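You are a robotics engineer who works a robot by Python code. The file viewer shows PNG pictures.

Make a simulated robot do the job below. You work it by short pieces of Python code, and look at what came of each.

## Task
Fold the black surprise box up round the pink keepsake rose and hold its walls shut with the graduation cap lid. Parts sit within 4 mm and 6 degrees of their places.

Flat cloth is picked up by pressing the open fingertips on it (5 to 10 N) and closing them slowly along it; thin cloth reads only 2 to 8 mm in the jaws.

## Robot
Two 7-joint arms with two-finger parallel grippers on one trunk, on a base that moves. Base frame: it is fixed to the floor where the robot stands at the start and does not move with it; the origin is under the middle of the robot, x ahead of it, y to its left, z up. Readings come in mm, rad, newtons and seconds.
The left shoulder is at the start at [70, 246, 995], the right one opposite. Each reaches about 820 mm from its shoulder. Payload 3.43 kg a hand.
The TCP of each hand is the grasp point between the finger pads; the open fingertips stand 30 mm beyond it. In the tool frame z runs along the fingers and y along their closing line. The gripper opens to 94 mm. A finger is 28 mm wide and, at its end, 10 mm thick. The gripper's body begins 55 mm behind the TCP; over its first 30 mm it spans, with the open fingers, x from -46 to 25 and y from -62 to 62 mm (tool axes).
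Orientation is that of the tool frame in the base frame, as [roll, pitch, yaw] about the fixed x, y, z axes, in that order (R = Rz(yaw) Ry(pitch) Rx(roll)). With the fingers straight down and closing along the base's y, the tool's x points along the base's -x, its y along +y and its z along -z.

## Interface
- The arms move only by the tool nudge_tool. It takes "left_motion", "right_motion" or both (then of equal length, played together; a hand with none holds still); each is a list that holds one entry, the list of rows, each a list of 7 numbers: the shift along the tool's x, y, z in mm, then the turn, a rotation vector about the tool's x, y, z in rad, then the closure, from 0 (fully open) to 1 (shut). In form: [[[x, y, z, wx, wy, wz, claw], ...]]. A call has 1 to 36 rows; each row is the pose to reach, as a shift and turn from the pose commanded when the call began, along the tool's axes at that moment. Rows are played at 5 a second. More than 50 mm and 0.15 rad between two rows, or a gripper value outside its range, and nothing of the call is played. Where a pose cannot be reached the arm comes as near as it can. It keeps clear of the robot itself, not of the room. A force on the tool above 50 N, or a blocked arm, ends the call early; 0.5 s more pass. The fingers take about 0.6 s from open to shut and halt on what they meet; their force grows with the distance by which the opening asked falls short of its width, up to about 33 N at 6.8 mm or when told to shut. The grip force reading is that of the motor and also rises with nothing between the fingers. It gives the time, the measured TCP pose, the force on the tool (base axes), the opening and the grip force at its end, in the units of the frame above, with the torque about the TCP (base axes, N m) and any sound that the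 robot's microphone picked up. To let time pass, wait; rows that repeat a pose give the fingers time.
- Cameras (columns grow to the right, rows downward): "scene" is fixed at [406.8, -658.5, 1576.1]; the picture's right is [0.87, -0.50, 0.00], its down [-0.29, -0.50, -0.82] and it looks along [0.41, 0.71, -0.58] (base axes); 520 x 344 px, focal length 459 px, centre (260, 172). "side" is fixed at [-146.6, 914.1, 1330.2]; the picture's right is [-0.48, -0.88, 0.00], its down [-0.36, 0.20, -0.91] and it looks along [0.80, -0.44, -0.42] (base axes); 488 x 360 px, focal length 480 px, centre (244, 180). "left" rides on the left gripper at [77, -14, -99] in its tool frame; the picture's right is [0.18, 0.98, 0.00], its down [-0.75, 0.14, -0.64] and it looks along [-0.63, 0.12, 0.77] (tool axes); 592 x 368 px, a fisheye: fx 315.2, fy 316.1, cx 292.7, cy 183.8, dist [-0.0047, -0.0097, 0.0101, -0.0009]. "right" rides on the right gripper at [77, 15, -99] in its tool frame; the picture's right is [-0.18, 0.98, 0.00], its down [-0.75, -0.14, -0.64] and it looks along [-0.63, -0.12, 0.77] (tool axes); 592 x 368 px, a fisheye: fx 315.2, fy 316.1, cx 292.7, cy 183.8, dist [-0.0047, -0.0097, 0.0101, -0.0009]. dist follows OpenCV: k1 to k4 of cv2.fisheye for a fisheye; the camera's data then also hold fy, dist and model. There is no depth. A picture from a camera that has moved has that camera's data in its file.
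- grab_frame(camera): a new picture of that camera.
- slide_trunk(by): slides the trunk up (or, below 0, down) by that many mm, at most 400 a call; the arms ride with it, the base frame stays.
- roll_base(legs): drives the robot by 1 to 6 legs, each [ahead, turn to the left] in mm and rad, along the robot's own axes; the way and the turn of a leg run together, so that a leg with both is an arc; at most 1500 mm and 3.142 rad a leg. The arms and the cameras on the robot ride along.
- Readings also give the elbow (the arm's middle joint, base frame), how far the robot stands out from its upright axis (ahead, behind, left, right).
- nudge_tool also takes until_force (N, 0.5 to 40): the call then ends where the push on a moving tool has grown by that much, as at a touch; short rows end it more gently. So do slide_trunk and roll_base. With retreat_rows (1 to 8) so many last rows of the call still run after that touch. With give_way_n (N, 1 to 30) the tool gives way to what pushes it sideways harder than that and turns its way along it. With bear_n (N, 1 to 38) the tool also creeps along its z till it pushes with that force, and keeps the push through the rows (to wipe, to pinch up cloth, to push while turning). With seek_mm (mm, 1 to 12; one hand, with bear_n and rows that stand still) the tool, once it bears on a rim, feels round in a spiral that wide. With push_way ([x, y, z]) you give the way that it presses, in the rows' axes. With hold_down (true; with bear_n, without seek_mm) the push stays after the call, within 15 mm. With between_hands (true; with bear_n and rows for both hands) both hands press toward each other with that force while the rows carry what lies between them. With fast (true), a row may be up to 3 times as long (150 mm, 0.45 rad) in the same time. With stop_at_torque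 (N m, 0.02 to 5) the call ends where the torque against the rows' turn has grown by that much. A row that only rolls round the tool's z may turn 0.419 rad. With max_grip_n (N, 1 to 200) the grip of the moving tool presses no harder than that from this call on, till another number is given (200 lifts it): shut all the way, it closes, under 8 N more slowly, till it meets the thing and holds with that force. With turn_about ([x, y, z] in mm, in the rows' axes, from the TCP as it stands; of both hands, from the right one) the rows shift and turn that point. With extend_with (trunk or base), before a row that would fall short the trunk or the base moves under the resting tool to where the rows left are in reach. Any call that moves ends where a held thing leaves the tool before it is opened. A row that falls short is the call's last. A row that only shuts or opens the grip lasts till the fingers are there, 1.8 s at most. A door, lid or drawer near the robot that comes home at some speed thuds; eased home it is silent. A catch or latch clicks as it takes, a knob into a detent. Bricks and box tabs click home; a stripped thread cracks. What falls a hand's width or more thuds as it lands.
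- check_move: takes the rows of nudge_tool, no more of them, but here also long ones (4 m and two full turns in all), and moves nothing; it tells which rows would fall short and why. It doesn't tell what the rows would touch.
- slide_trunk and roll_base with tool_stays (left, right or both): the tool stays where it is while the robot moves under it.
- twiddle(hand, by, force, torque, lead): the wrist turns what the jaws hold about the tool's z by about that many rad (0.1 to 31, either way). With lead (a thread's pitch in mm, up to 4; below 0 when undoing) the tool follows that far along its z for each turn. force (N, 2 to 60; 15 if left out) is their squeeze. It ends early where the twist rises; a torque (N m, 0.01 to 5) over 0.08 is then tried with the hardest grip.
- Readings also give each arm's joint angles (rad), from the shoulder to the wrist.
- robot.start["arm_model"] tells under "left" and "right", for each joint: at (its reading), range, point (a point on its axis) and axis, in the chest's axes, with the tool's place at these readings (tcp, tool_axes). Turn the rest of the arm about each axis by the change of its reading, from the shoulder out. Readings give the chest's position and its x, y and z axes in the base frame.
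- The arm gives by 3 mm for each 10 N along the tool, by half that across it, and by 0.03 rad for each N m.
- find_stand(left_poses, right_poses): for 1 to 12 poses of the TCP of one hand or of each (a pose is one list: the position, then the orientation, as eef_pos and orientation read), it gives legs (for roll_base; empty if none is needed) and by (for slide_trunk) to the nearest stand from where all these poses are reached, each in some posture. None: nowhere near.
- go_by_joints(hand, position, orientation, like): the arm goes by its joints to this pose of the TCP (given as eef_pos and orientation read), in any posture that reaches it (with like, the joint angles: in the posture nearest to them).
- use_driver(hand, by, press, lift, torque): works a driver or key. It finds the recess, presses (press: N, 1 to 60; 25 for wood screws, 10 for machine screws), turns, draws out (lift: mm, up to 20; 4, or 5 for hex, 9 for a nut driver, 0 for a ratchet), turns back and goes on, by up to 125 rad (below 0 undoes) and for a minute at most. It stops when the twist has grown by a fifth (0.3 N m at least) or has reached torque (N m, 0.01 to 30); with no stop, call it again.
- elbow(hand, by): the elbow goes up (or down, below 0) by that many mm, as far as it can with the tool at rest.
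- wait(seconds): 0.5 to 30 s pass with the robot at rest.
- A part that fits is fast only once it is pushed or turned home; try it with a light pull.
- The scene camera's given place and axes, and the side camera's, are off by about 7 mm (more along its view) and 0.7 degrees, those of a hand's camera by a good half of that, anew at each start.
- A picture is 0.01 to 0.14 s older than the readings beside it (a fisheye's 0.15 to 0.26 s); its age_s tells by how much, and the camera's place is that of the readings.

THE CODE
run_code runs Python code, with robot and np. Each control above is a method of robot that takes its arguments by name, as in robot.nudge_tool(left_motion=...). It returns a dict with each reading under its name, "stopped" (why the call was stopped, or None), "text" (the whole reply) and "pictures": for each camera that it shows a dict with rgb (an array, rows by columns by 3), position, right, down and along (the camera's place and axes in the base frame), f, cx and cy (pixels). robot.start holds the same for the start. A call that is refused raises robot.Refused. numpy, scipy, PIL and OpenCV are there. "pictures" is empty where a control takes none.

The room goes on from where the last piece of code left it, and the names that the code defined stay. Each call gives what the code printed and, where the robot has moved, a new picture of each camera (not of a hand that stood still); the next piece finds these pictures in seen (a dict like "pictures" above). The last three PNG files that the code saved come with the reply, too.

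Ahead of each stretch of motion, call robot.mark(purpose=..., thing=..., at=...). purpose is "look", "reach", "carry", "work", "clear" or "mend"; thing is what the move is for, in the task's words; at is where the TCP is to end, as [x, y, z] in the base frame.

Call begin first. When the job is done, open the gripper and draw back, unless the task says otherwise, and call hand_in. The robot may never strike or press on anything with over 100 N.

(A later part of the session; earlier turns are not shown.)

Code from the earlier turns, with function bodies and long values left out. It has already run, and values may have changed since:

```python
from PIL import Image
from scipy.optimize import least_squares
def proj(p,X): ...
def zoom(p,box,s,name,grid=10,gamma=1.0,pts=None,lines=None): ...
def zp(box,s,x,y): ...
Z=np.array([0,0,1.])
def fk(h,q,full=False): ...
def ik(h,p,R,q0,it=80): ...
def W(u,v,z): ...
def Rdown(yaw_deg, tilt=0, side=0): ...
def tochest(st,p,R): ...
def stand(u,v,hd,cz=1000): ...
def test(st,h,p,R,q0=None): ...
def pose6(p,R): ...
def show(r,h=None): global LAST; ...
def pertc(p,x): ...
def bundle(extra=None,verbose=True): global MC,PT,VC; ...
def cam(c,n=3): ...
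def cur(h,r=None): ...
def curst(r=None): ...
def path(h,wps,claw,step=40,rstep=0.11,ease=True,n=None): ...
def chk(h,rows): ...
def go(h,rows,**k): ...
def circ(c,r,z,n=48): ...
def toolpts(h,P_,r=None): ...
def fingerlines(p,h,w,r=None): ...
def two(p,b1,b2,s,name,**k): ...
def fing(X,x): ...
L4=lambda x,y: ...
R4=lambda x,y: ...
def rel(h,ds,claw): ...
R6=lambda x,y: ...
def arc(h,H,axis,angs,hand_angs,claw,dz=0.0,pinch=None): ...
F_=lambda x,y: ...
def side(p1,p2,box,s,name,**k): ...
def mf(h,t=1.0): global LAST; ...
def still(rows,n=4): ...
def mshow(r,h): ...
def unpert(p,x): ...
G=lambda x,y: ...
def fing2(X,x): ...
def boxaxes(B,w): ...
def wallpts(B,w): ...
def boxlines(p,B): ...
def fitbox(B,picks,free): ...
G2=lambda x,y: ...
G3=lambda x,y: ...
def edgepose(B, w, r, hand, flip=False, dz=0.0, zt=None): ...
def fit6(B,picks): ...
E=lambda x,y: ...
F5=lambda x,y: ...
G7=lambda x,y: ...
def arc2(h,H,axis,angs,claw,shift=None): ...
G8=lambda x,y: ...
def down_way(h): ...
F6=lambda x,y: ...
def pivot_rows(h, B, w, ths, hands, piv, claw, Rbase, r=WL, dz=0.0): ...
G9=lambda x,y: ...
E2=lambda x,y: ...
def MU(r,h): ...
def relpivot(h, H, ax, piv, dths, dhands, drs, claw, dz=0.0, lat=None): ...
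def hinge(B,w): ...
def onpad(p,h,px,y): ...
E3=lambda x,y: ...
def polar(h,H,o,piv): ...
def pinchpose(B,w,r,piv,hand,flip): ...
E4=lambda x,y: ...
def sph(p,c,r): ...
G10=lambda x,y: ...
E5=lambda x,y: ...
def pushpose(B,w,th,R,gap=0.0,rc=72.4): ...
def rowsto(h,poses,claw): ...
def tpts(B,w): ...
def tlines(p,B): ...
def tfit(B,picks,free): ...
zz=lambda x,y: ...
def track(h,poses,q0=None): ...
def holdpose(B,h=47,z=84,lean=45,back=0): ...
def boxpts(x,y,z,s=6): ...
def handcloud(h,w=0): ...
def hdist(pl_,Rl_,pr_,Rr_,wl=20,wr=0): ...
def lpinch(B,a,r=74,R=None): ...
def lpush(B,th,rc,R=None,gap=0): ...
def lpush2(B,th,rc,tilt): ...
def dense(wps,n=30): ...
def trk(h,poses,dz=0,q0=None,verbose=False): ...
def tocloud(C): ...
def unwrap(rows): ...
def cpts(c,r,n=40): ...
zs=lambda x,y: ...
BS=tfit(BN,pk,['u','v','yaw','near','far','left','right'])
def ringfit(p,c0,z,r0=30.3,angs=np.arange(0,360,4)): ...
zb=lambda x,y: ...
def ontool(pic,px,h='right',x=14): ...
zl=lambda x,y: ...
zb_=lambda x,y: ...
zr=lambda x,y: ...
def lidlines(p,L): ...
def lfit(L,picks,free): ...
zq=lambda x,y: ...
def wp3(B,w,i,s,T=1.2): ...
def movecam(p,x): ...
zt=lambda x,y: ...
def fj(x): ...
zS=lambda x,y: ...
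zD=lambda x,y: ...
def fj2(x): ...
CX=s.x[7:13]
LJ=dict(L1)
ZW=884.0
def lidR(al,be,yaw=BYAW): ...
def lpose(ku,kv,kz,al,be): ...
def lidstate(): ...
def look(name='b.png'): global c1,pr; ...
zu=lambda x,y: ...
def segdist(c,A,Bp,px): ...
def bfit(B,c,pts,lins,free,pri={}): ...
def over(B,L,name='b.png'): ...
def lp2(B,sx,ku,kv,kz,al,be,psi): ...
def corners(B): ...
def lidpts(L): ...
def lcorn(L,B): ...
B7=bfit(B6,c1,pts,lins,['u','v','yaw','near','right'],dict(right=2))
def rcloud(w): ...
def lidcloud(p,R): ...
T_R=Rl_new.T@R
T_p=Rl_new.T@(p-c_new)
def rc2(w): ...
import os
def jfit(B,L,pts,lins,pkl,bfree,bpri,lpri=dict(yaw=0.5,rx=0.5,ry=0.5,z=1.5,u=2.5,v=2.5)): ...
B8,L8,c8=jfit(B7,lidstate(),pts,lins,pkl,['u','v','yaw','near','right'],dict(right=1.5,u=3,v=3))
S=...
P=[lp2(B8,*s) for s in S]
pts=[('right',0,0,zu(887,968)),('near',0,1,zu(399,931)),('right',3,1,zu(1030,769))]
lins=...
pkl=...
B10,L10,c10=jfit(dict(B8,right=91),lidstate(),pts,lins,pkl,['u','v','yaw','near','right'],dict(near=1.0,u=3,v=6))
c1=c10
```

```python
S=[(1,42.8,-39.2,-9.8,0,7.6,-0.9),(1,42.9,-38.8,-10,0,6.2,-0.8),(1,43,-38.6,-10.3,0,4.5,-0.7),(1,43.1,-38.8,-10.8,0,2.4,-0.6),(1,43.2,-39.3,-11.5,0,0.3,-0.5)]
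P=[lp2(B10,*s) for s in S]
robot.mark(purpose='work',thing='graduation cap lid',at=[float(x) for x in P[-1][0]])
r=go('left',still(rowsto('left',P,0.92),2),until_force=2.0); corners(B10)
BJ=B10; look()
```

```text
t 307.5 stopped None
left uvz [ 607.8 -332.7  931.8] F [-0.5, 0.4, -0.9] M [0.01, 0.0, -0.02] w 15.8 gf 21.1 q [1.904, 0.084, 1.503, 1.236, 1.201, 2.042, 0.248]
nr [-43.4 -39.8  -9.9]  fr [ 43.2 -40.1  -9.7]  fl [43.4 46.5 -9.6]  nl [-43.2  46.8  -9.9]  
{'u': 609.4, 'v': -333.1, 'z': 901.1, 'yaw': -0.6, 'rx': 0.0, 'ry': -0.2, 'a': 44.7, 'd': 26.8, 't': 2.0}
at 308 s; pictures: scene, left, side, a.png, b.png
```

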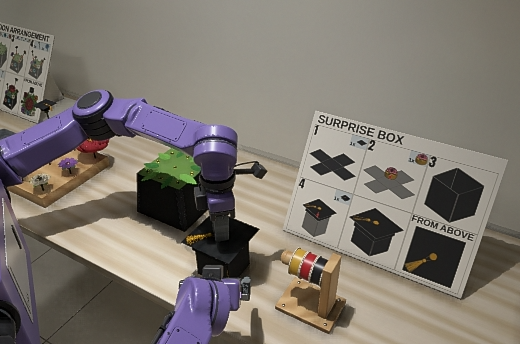

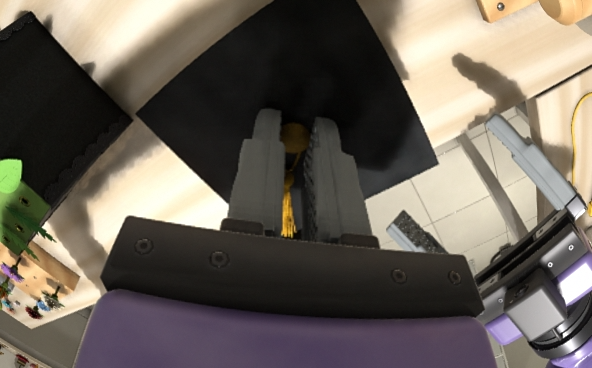

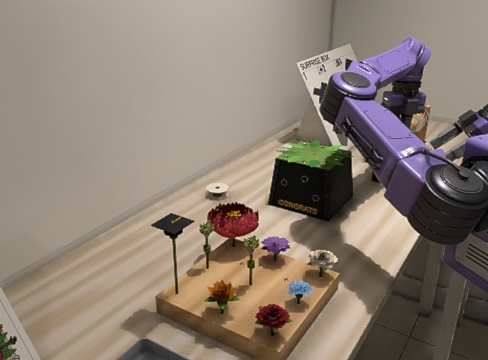

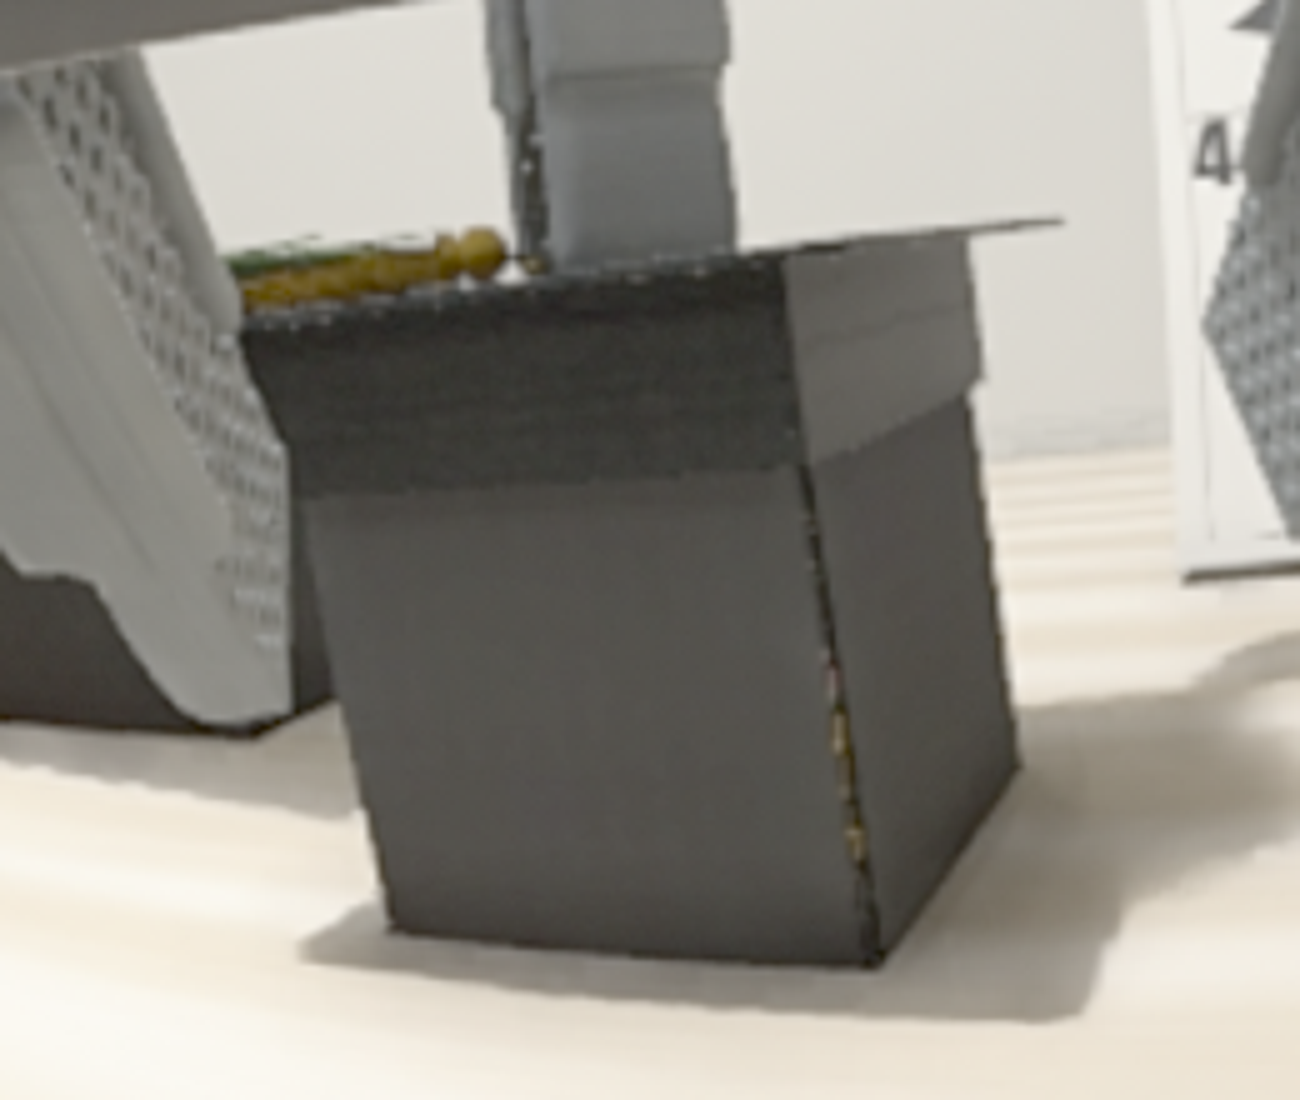

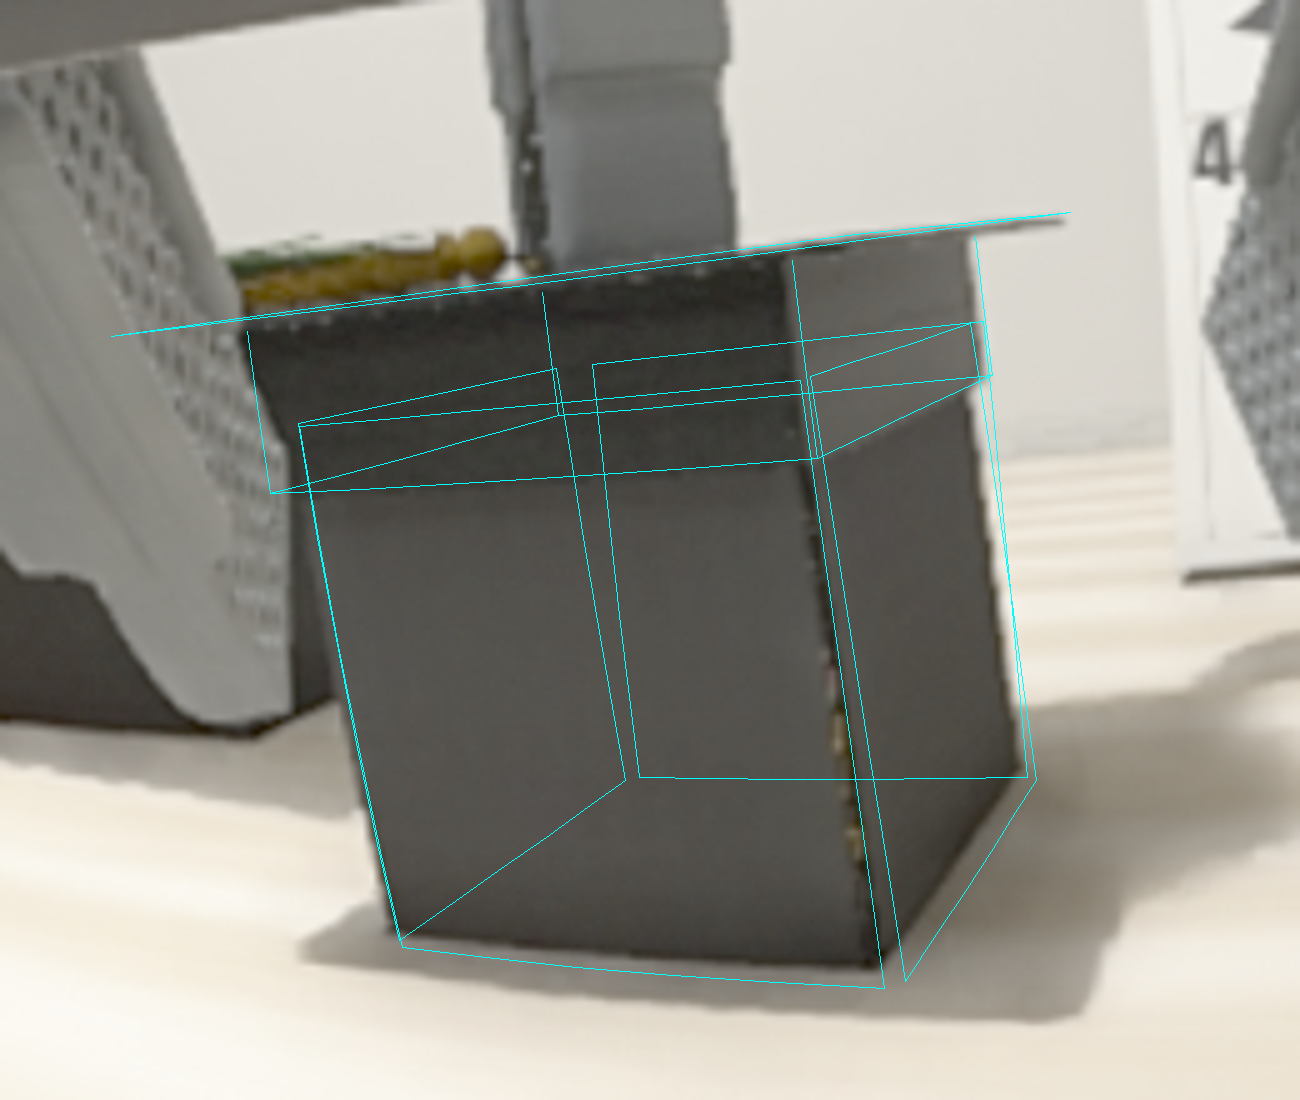

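```python
def lp3(u,v,depth,psi=-0.3):
    R=lidR(0,0,psi); c=W(u,v,ZW-depth+LJ['d']); return c+R@T_p,R@T_R
P=[lp3(609.8,-336,13,-0.5),lp3(611,-339.5,15,-0.4),lp3(612.5,-342.5,16),lp3(613.5,-344.2,17),lp3(613.5,-344.2,17.5),lp3(612.6,-342.6,19),lp3(612,-341.3,20.5)]
robot.mark(purpose='carry',thing='graduation cap lid',at=[float(x) for x in lp3(612,-341,24.8)[0]])
r=go('left',still(rowsto('left',P,0.92),2),until_force=2.5)
BJ=dict(B10,u=612,v=-341,near=89.3,far=89.3,left=89.3,right=89.3); corners(BJ); look()
ps=cam('scene',8); zoom(ps,(175,200,280,300),10,'c.png',gamma=0.45,grid=10,lines=tlines(ps,dict(BS,u=614,v=-341,yaw=0,near=89.3,far=89.3,left=89.3,right=89.3)))
```

```text
t 309.6 stopped None
left uvz [ 611.8 -340.6  920.1] F [0.1, 0.7, -0.4] M [0.01, -0.02, 0.05] w 15.7 gf 21.3 q [1.883, 0.058, 1.494, 1.194, 1.197, 2.025, 0.241]
nr [-42.1 -43.1 -21.6]  fr [ 44.5 -43.4 -21.5]  fl [ 44.8  43.2 -21.3]  nl [-41.8  43.5 -21.5]  
{'u': 613.3, 'v': -341.0, 'z': 889.4, 'yaw': -0.6, 'rx': 0.1, 'ry': -0.1, 'a': 44.7, 'd': 26.8, 't': 2.0}
at 310 s; pictures: scene, left, side, a.png, b.png, c.png
```

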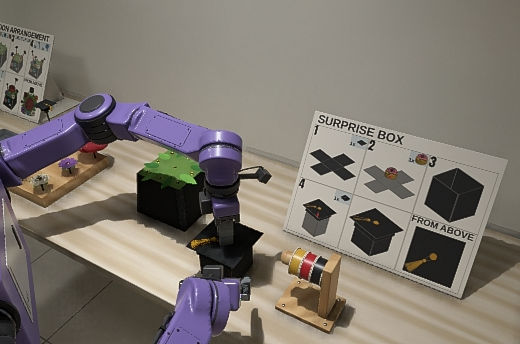

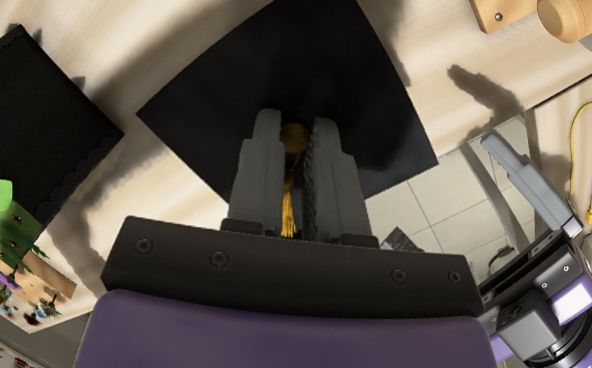

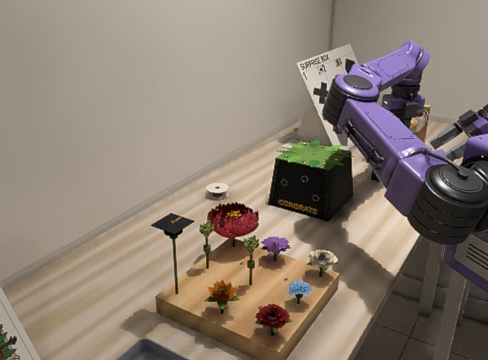

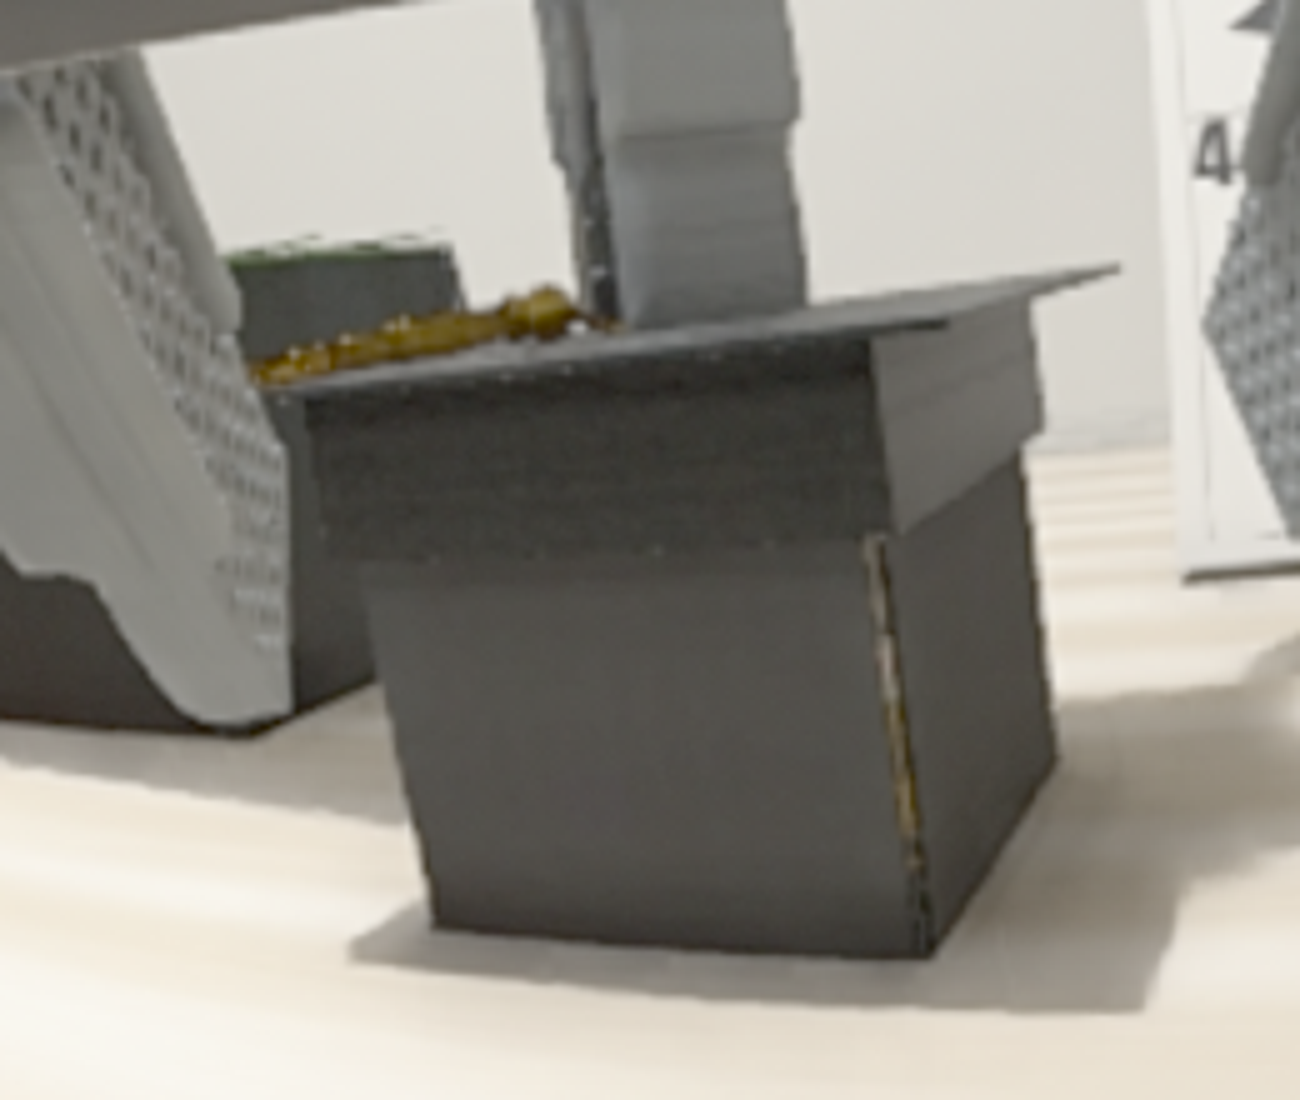

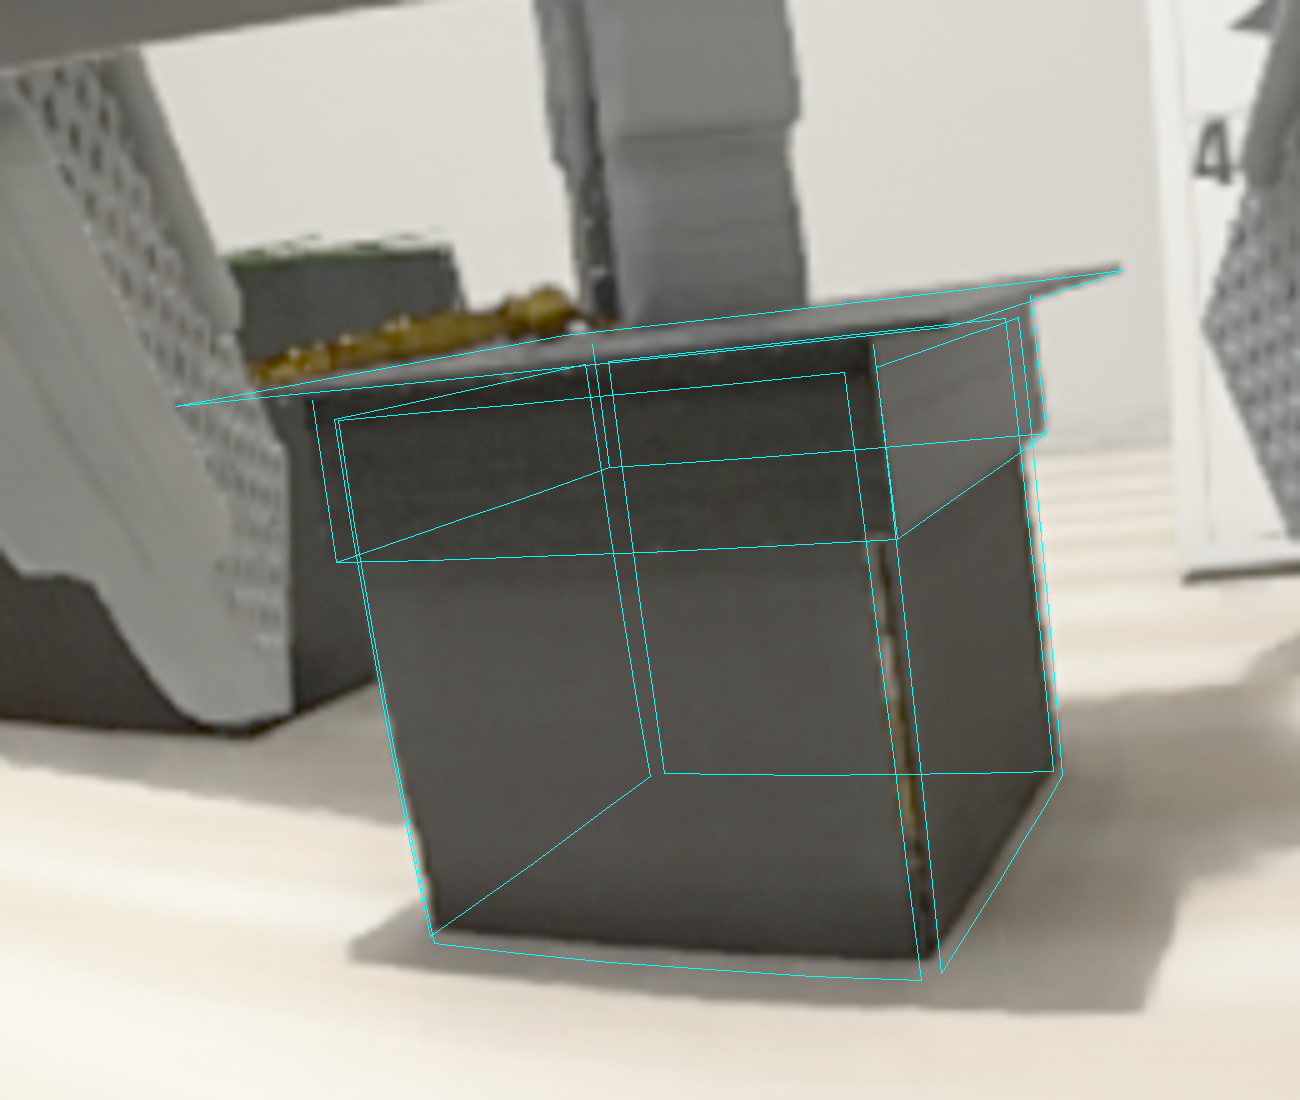

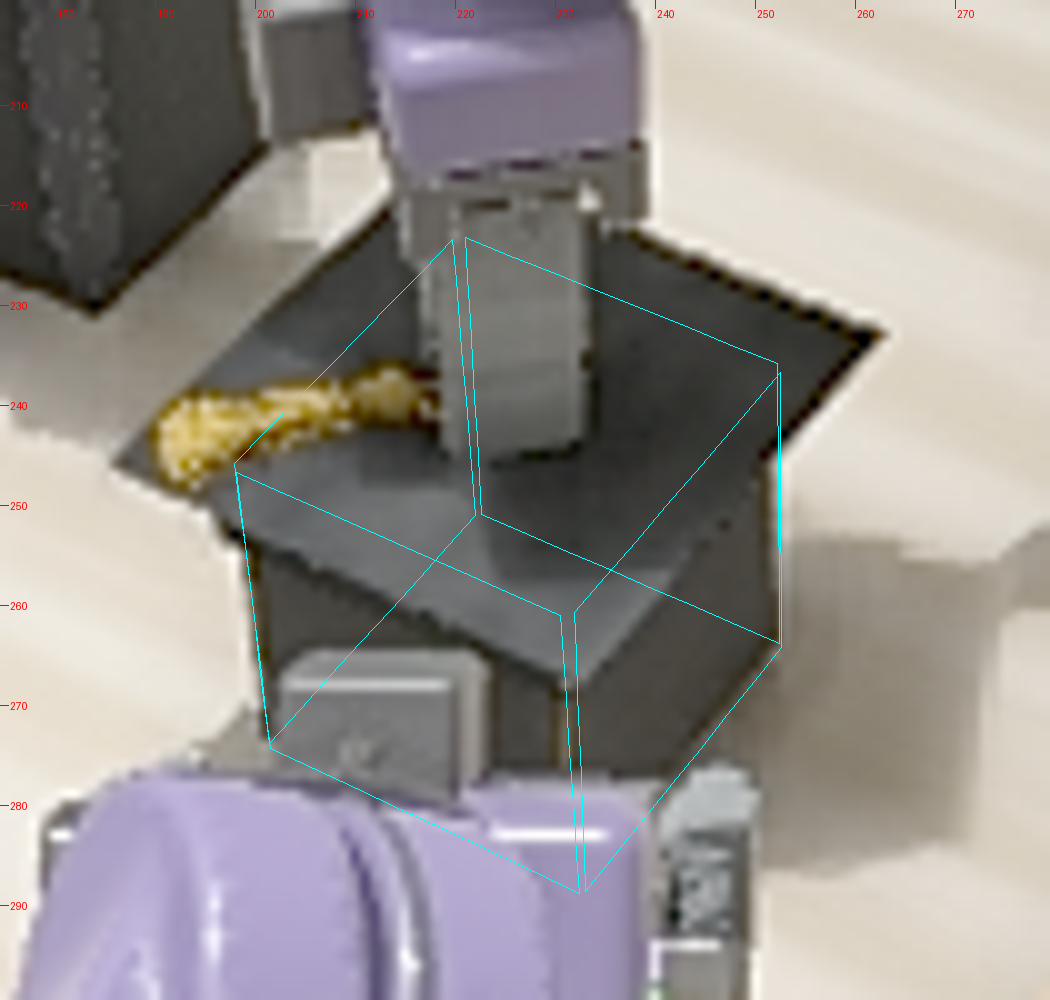

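```python
robot.mark(purpose='work',thing='graduation cap lid',at=[float(x) for x in cur('left')[0]-Z*4])
r=go('left',rel('left',[-Z*z for z in (1.5,2.5,3.5,4.5,5.5,6.5,7.5,8.5)],0.92),until_force=5)
corners(BJ); mf('left',0.5); look()
```

```text
t 311.5 stopped stopped in row 7 (left hand): the force on the tool changed by as much as was asked; the commanded pose now lies on the row's line, as far along as the tool got
left uvz [ 609.9 -339.9  916.9] F [-0.1, 0.6, 0.5] M [-0.04, -0.01, -0.01] w 15.7 gf 20.6 q [1.878, 0.059, 1.494, 1.203, 1.196, 2.018, 0.25]
nr [-43.9 -42.5 -24.8]  fr [ 42.7 -42.8 -24.6]  fl [ 42.9  43.8 -24.6]  nl [-43.7  44.1 -24.8]  
meanF uvz [-0.21 -0.08  1.1 ] M [-0.02, 0.0, -0.06] pos [ 610.4 -339.9  916.9] w 15.7
{'u': 611.9, 'v': -340.2, 'z': 886.2, 'yaw': -0.7, 'rx': 0.1, 'ry': -0.0, 'a': 44.7, 'd': 26.8, 't': 2.0}
at 312 s; pictures: scene, side, a.png, b.png
```

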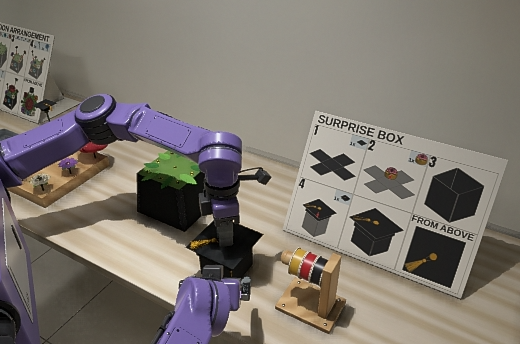

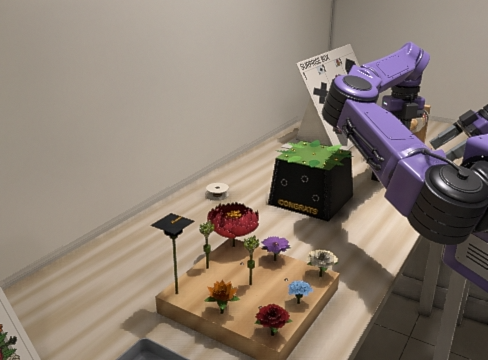

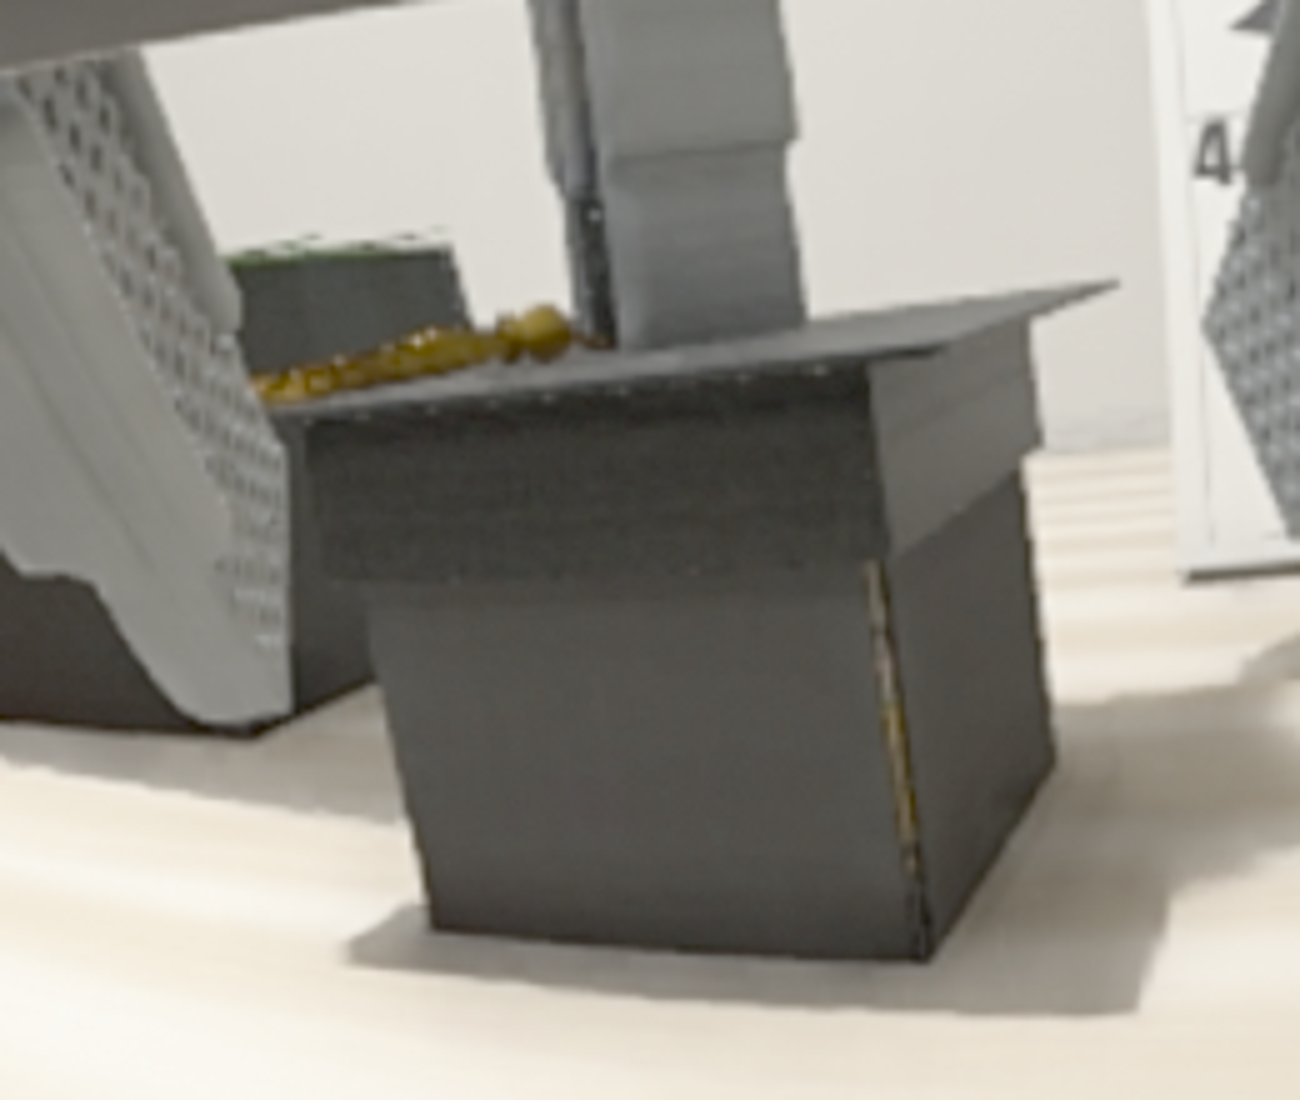

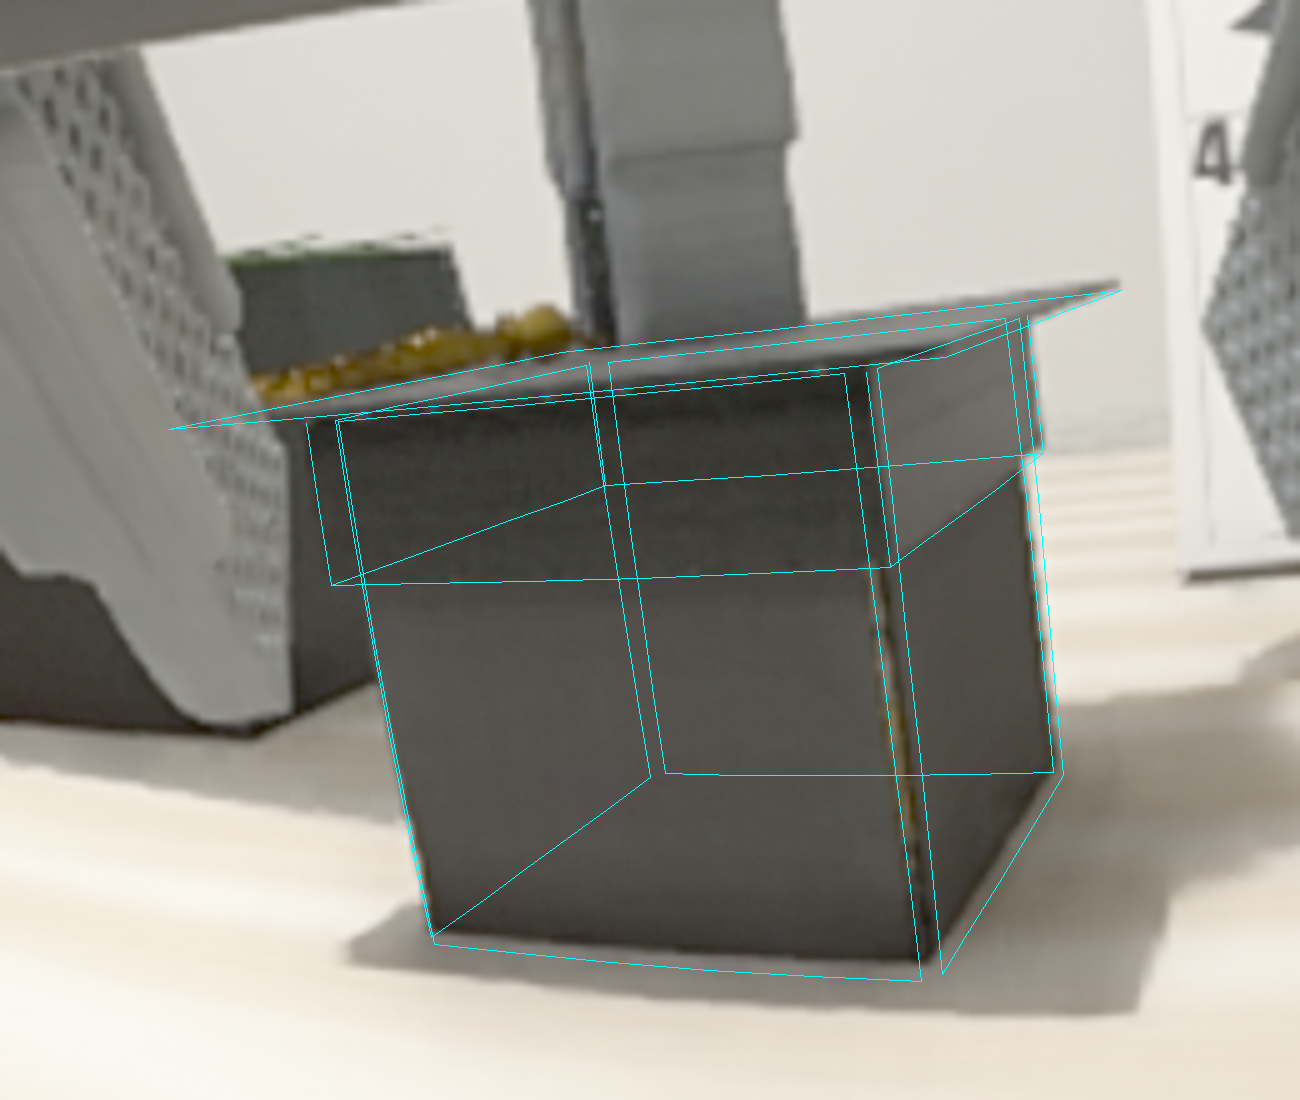

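```python
pts=[('right',0,0,zu(928,962)),('near',0,1,zu(432,929)),('right',3,1,zu(1056,760))]
lins=[('near',2,3,-1,zu(866,575)),('near',2,3,-1,zu(903,860)),('right',0,1,-1,zu(884,575)),('right',2,3,1,zu(1023,470)),('near',0,1,1,zu(365,610))]
pkl=[('sb_nr',zu(890,559)),('sb_fr',zu(1041,446)),('st_nr',zu(867,365)),('st_nl',zu(304,421)),('sb_nl',zu(327,582)),('top_fr',zu(1121,281)),('top_nr',zu(940,347))]
BE,LE,cE=jfit(BJ,lidstate(),pts,lins,pkl,['u','v','yaw','near','right'],dict(u=4,v=4),lpri=dict(yaw=1,rx=1,ry=1,z=3,u=4,v=4))
lcorn(LE,BE); print('lid - box',round(LE['u']-BE['u'],1),round(LE['v']-BE['v'],1),'yaw',round(LE['yaw']-BE['yaw'],1))
```

```text
{'u': 613.36, 'v': -339.8, 'yaw': -0.24, 'near': 88.55, 'far': 89.3, 'left': 89.3, 'right': 89.65}
{'yaw': -0.68, 'rx': -0.36, 'ry': 0.09, 'z': 885.55, 'u': 610.99, 'v': -340.6} cam [ 0.  -0.3 -0.1 -0.3  0.2 -0. ] max res 1.4
nr [-46.  -43.9 -24.9]  fr [ 40.6 -44.6 -25.1]  fl [ 41.2  42.  -25.6]  nl [-45.4  42.7 -25.5]  
lid - box -2.4 -0.8 yaw -0.4
at 312 s; pictures: none, as the robot has not moved
```

```python
p,R=cur('left'); pe_=W(600,-235,1010)
robot.mark(purpose='clear',thing='graduation cap lid',at=[float(x) for x in pe_])
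r=go('left',[[0,0,-0.3,0,0,0,0.68]],max_grip_n=200)
rl=path('left',[(p+Z*30,R),(W(608,-310,985),R),(pe_,R)],0.68,n=12)
for x,c in zip(rl,[0.68,0.68,0.6,0.45,0.3,0.15,0,0,0,0,0,0]): x[6]=float(c)
p0,R0=cur('right'); pr_=W(480,-450,945)
rr=[[0,0,0,0,0,0,0.0]]*3+path('right',[(pr_,Rdown(34,44))],0.0,n=9)
c=robot.check_move(left_motion=[rl],right_motion=[rr]); print(c['text'][:400])
if 'every row' in c['text'] and r['left_grip_width']>22:
    r=robot.nudge_tool(left_motion=[still(rl,2)],right_motion=[still(rr,2)]); show(r)
pr=cam('right',8); ps=cam('scene',8); pd=cam('side',8); pl=cam('left',4)
zoom(pr,(170,0,430,200),5,'t.png',gamma=0.45,grid=0); Image.open('t.png').rotate(180).save('a.png'); os.remove('t.png')
zoom(ps,(175,200,280,300),10,'b.png',gamma=0.45,grid=10,lines=tlines(ps,dict(BS,u=614,v=-341,yaw=0,near=89.3,far=89.3,left=89.3,right=89.3)))
```

```text
t 312.6 stopped None
left uvz [ 610.1 -340.1  917.9] F [0.2, 0.0, 0.9] M [-0.02, 0.01, -0.01] w 29.5 gf 0.1 q [1.876, 0.063, 1.496, 1.204, 1.196, 2.018, 0.257]
every row is in reach
t 315.4 stopped None
left uvz [ 604.1 -236.6 1009.4] F [-0.2, 0.5, 0.6] M [0.0, -0.05, 0.0] w 93.4 gf 0.1 q [2.08, 0.382, 1.557, 1.573, 1.269, 2.187, 0.23]
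right uvz [ 480.9 -449.7  946.3] F [-0.6, -0.7, 0.7] M [-0.01, -0.02, 0.02] w 94.0 gf 0.1 q [2.642, 1.311, 0.679, 2.084, -0.555, -1.107, -0.353]
at 315 s; pictures: scene, right, left, side, a.png, b.png
```

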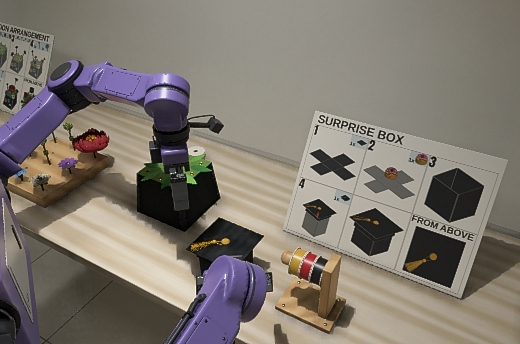

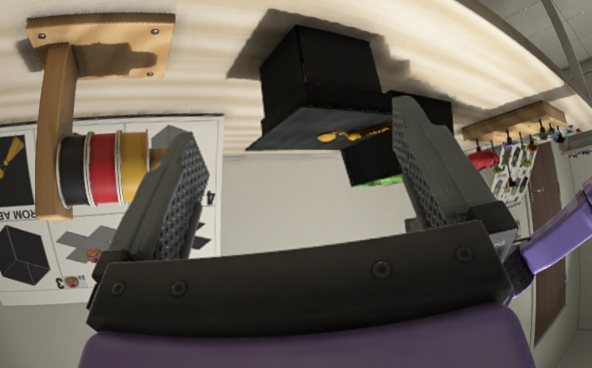

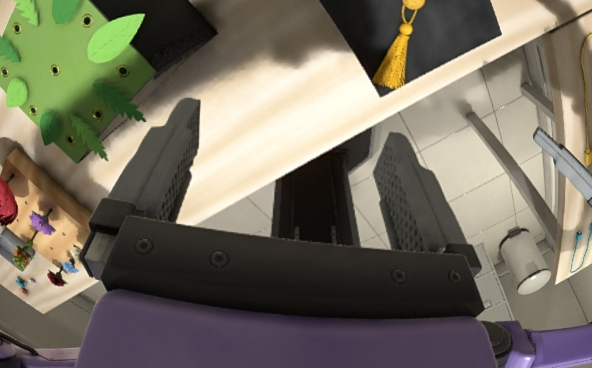

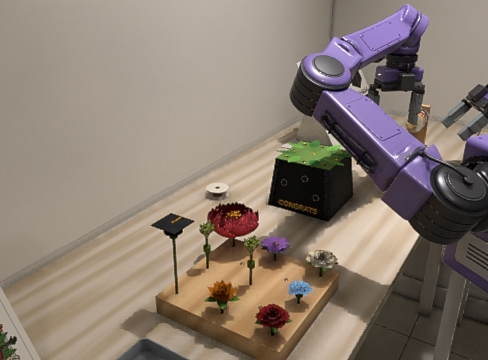

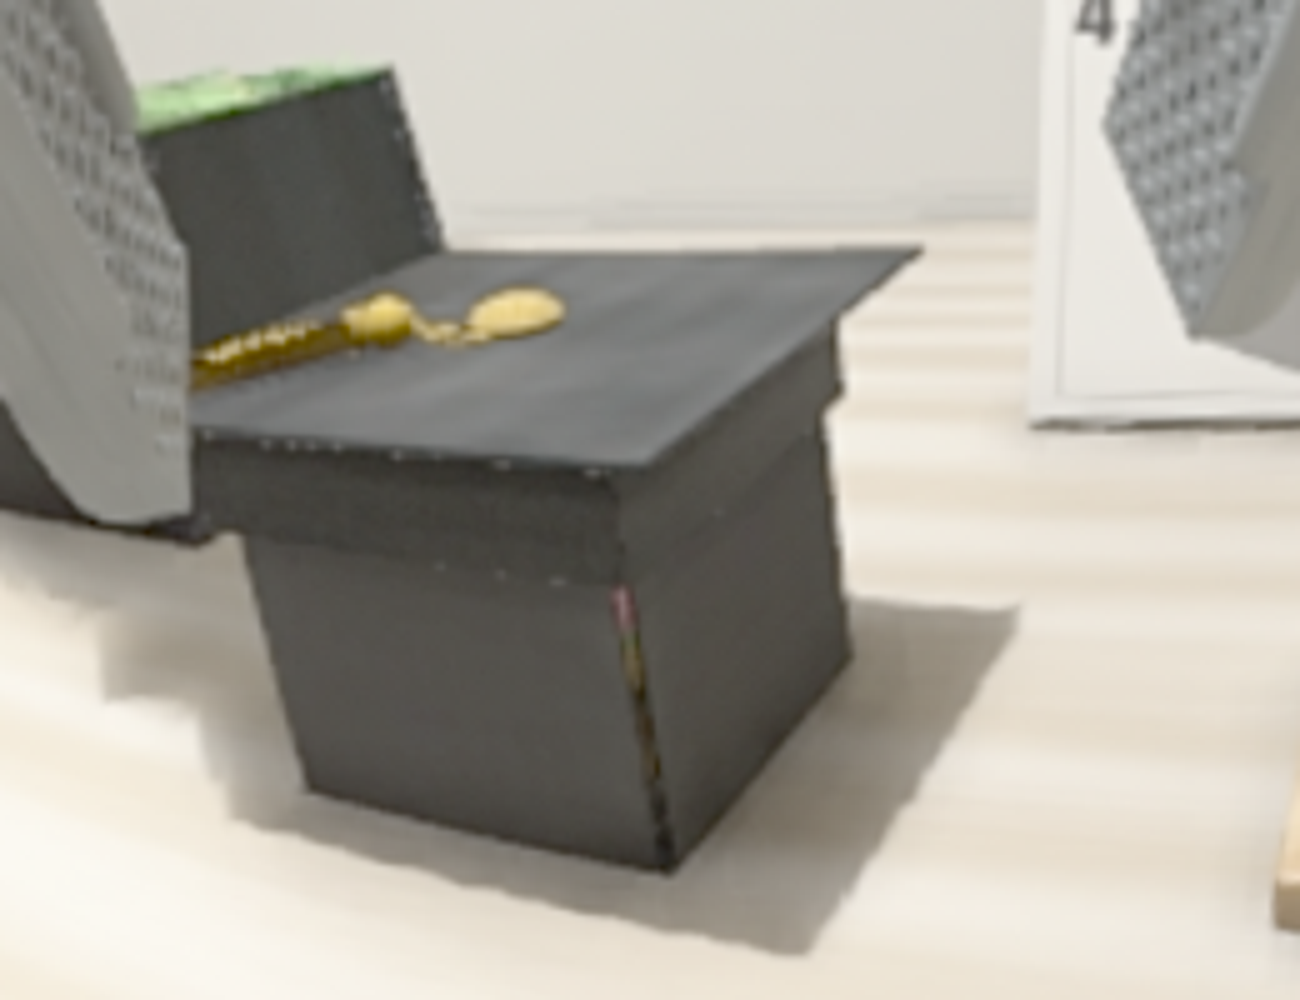

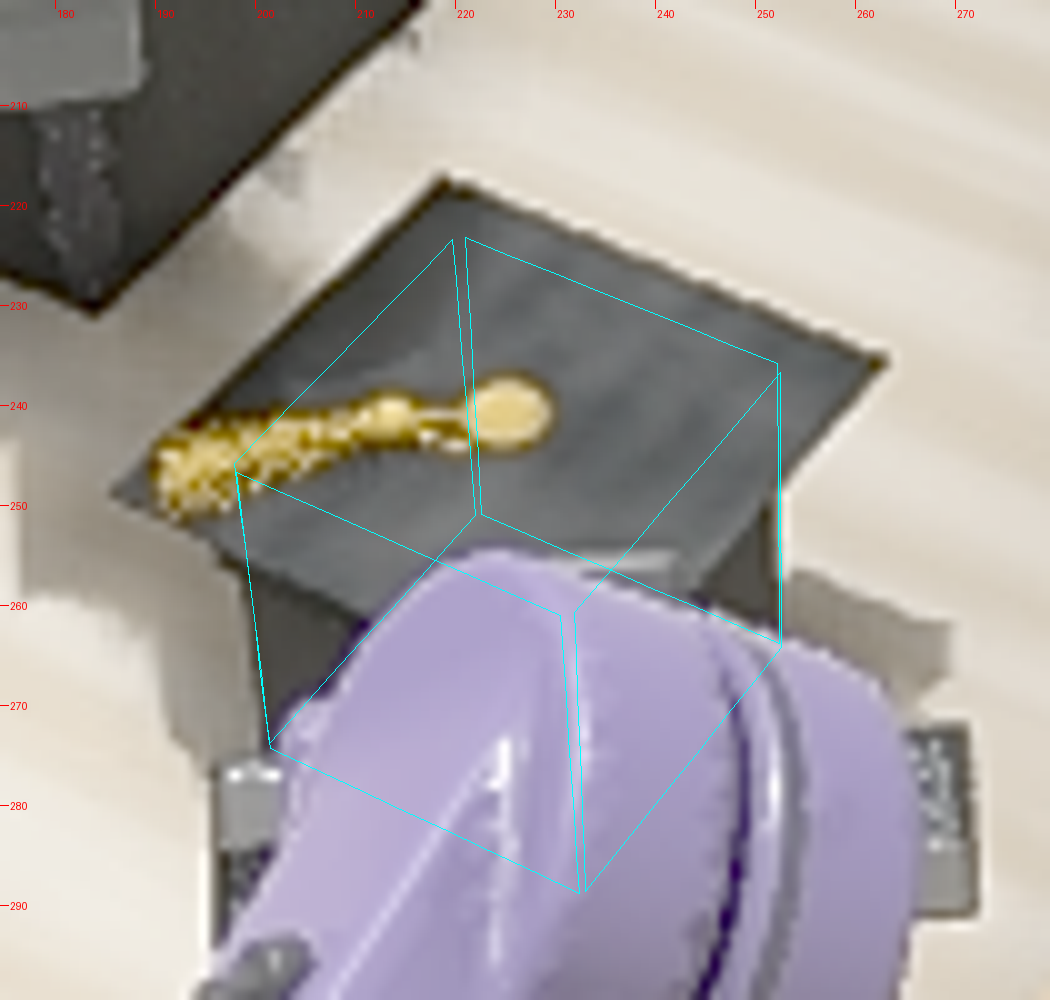

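```python
c1=movecam(pr,CX); zv=lambda x,y: zp((170,0,430,200),5,1300-x,1000-y)
pts=[('right',0,0,zv(671,875)),('near',0,1,zv(306,790)),('right',3,1,zv(852,658))]
lins=[('near',2,3,-1,zv(613,600)),('right',0,1,-1,zv(634,600)),('right',2,3,1,zv(826,420)),('near',0,1,1,zv(245,545))]
pkl=[('sb_nr',zv(627,588)),('sb_fr',zv(843,392)),('sb_nl',zv(215,527)),('top_fr',zv(925,247)),('top_nr',zv(652,464)),('top_fl',zv(425,254))]
BE2,LE2,cE=jfit(BE,dict(LE,rx=0,ry=0),pts,lins,pkl,['u','v','yaw','near','right'],dict(u=4,v=4),lpri=dict(yaw=1.5,rx=1,ry=1,z=3,u=5,v=5))
print('right cam: lid - box',round(LE2['u']-BE2['u'],1),round(LE2['v']-BE2['v'],1),'yaw',round(LE2['yaw']-BE2['yaw'],1))
zs2=lambda x,y: zp((175,200,280,300),10,x,y)
LS2=lfit(dict(LE,z=885.8,rx=0,ry=0),[(ps,'top_fl',zs2(442,174)),(ps,'top_fr',zs2(892,358)),(ps,'top_nl',zs2(106,495))],['u','v','yaw'])
s0=robot.start['pictures']
def pair(a,b,s,name):
    A=Image.fromarray(np.asarray(a).astype('uint8')); B_=Image.fromarray(np.asarray(b).astype('uint8')); im=Image.new('RGB',(A.width*2,A.height)); im.paste(A,(0,0)); im.paste(B_,(A.width,0)); im.resize((int(im.width*s),int(im.height*s)),Image.BICUBIC).save(name)
pair(s0['scene']['rgb'],ps['rgb'],1.7,'a.png'); pair(s0['side']['rgb'],pd['rgb'],1.7,'b.png')
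zoom(ps,(280,105,515,305),5,'c.png',gamma=0.8,grid=0)
```

```text
{'u': 611.38, 'v': -341.55, 'yaw': -0.95, 'near': 89.27, 'far': 89.3, 'left': 89.3, 'right': 88.85}
{'yaw': 0.07, 'rx': -0.05, 'ry': 0.19, 'z': 886.87, 'u': 608.28, 'v': -343.62} cam [ 0.5  2.4 -0.3 -0.1  0.1 -0. ] max res 7.2
right cam: lid - box -3.1 -2.1 yaw 1.0
{'u': 610.2, 'v': -342.45, 'z': 885.8, 'yaw': -1.01, 'rx': 0, 'ry': 0, 'a': 44.65143752013904, 'd': 26.836442454122842, 't': 2} res [-0.2 -0.1 -0.2  0.2  0.3 -0.1]
at 315 s; pictures: a.png, b.png, c.png
```

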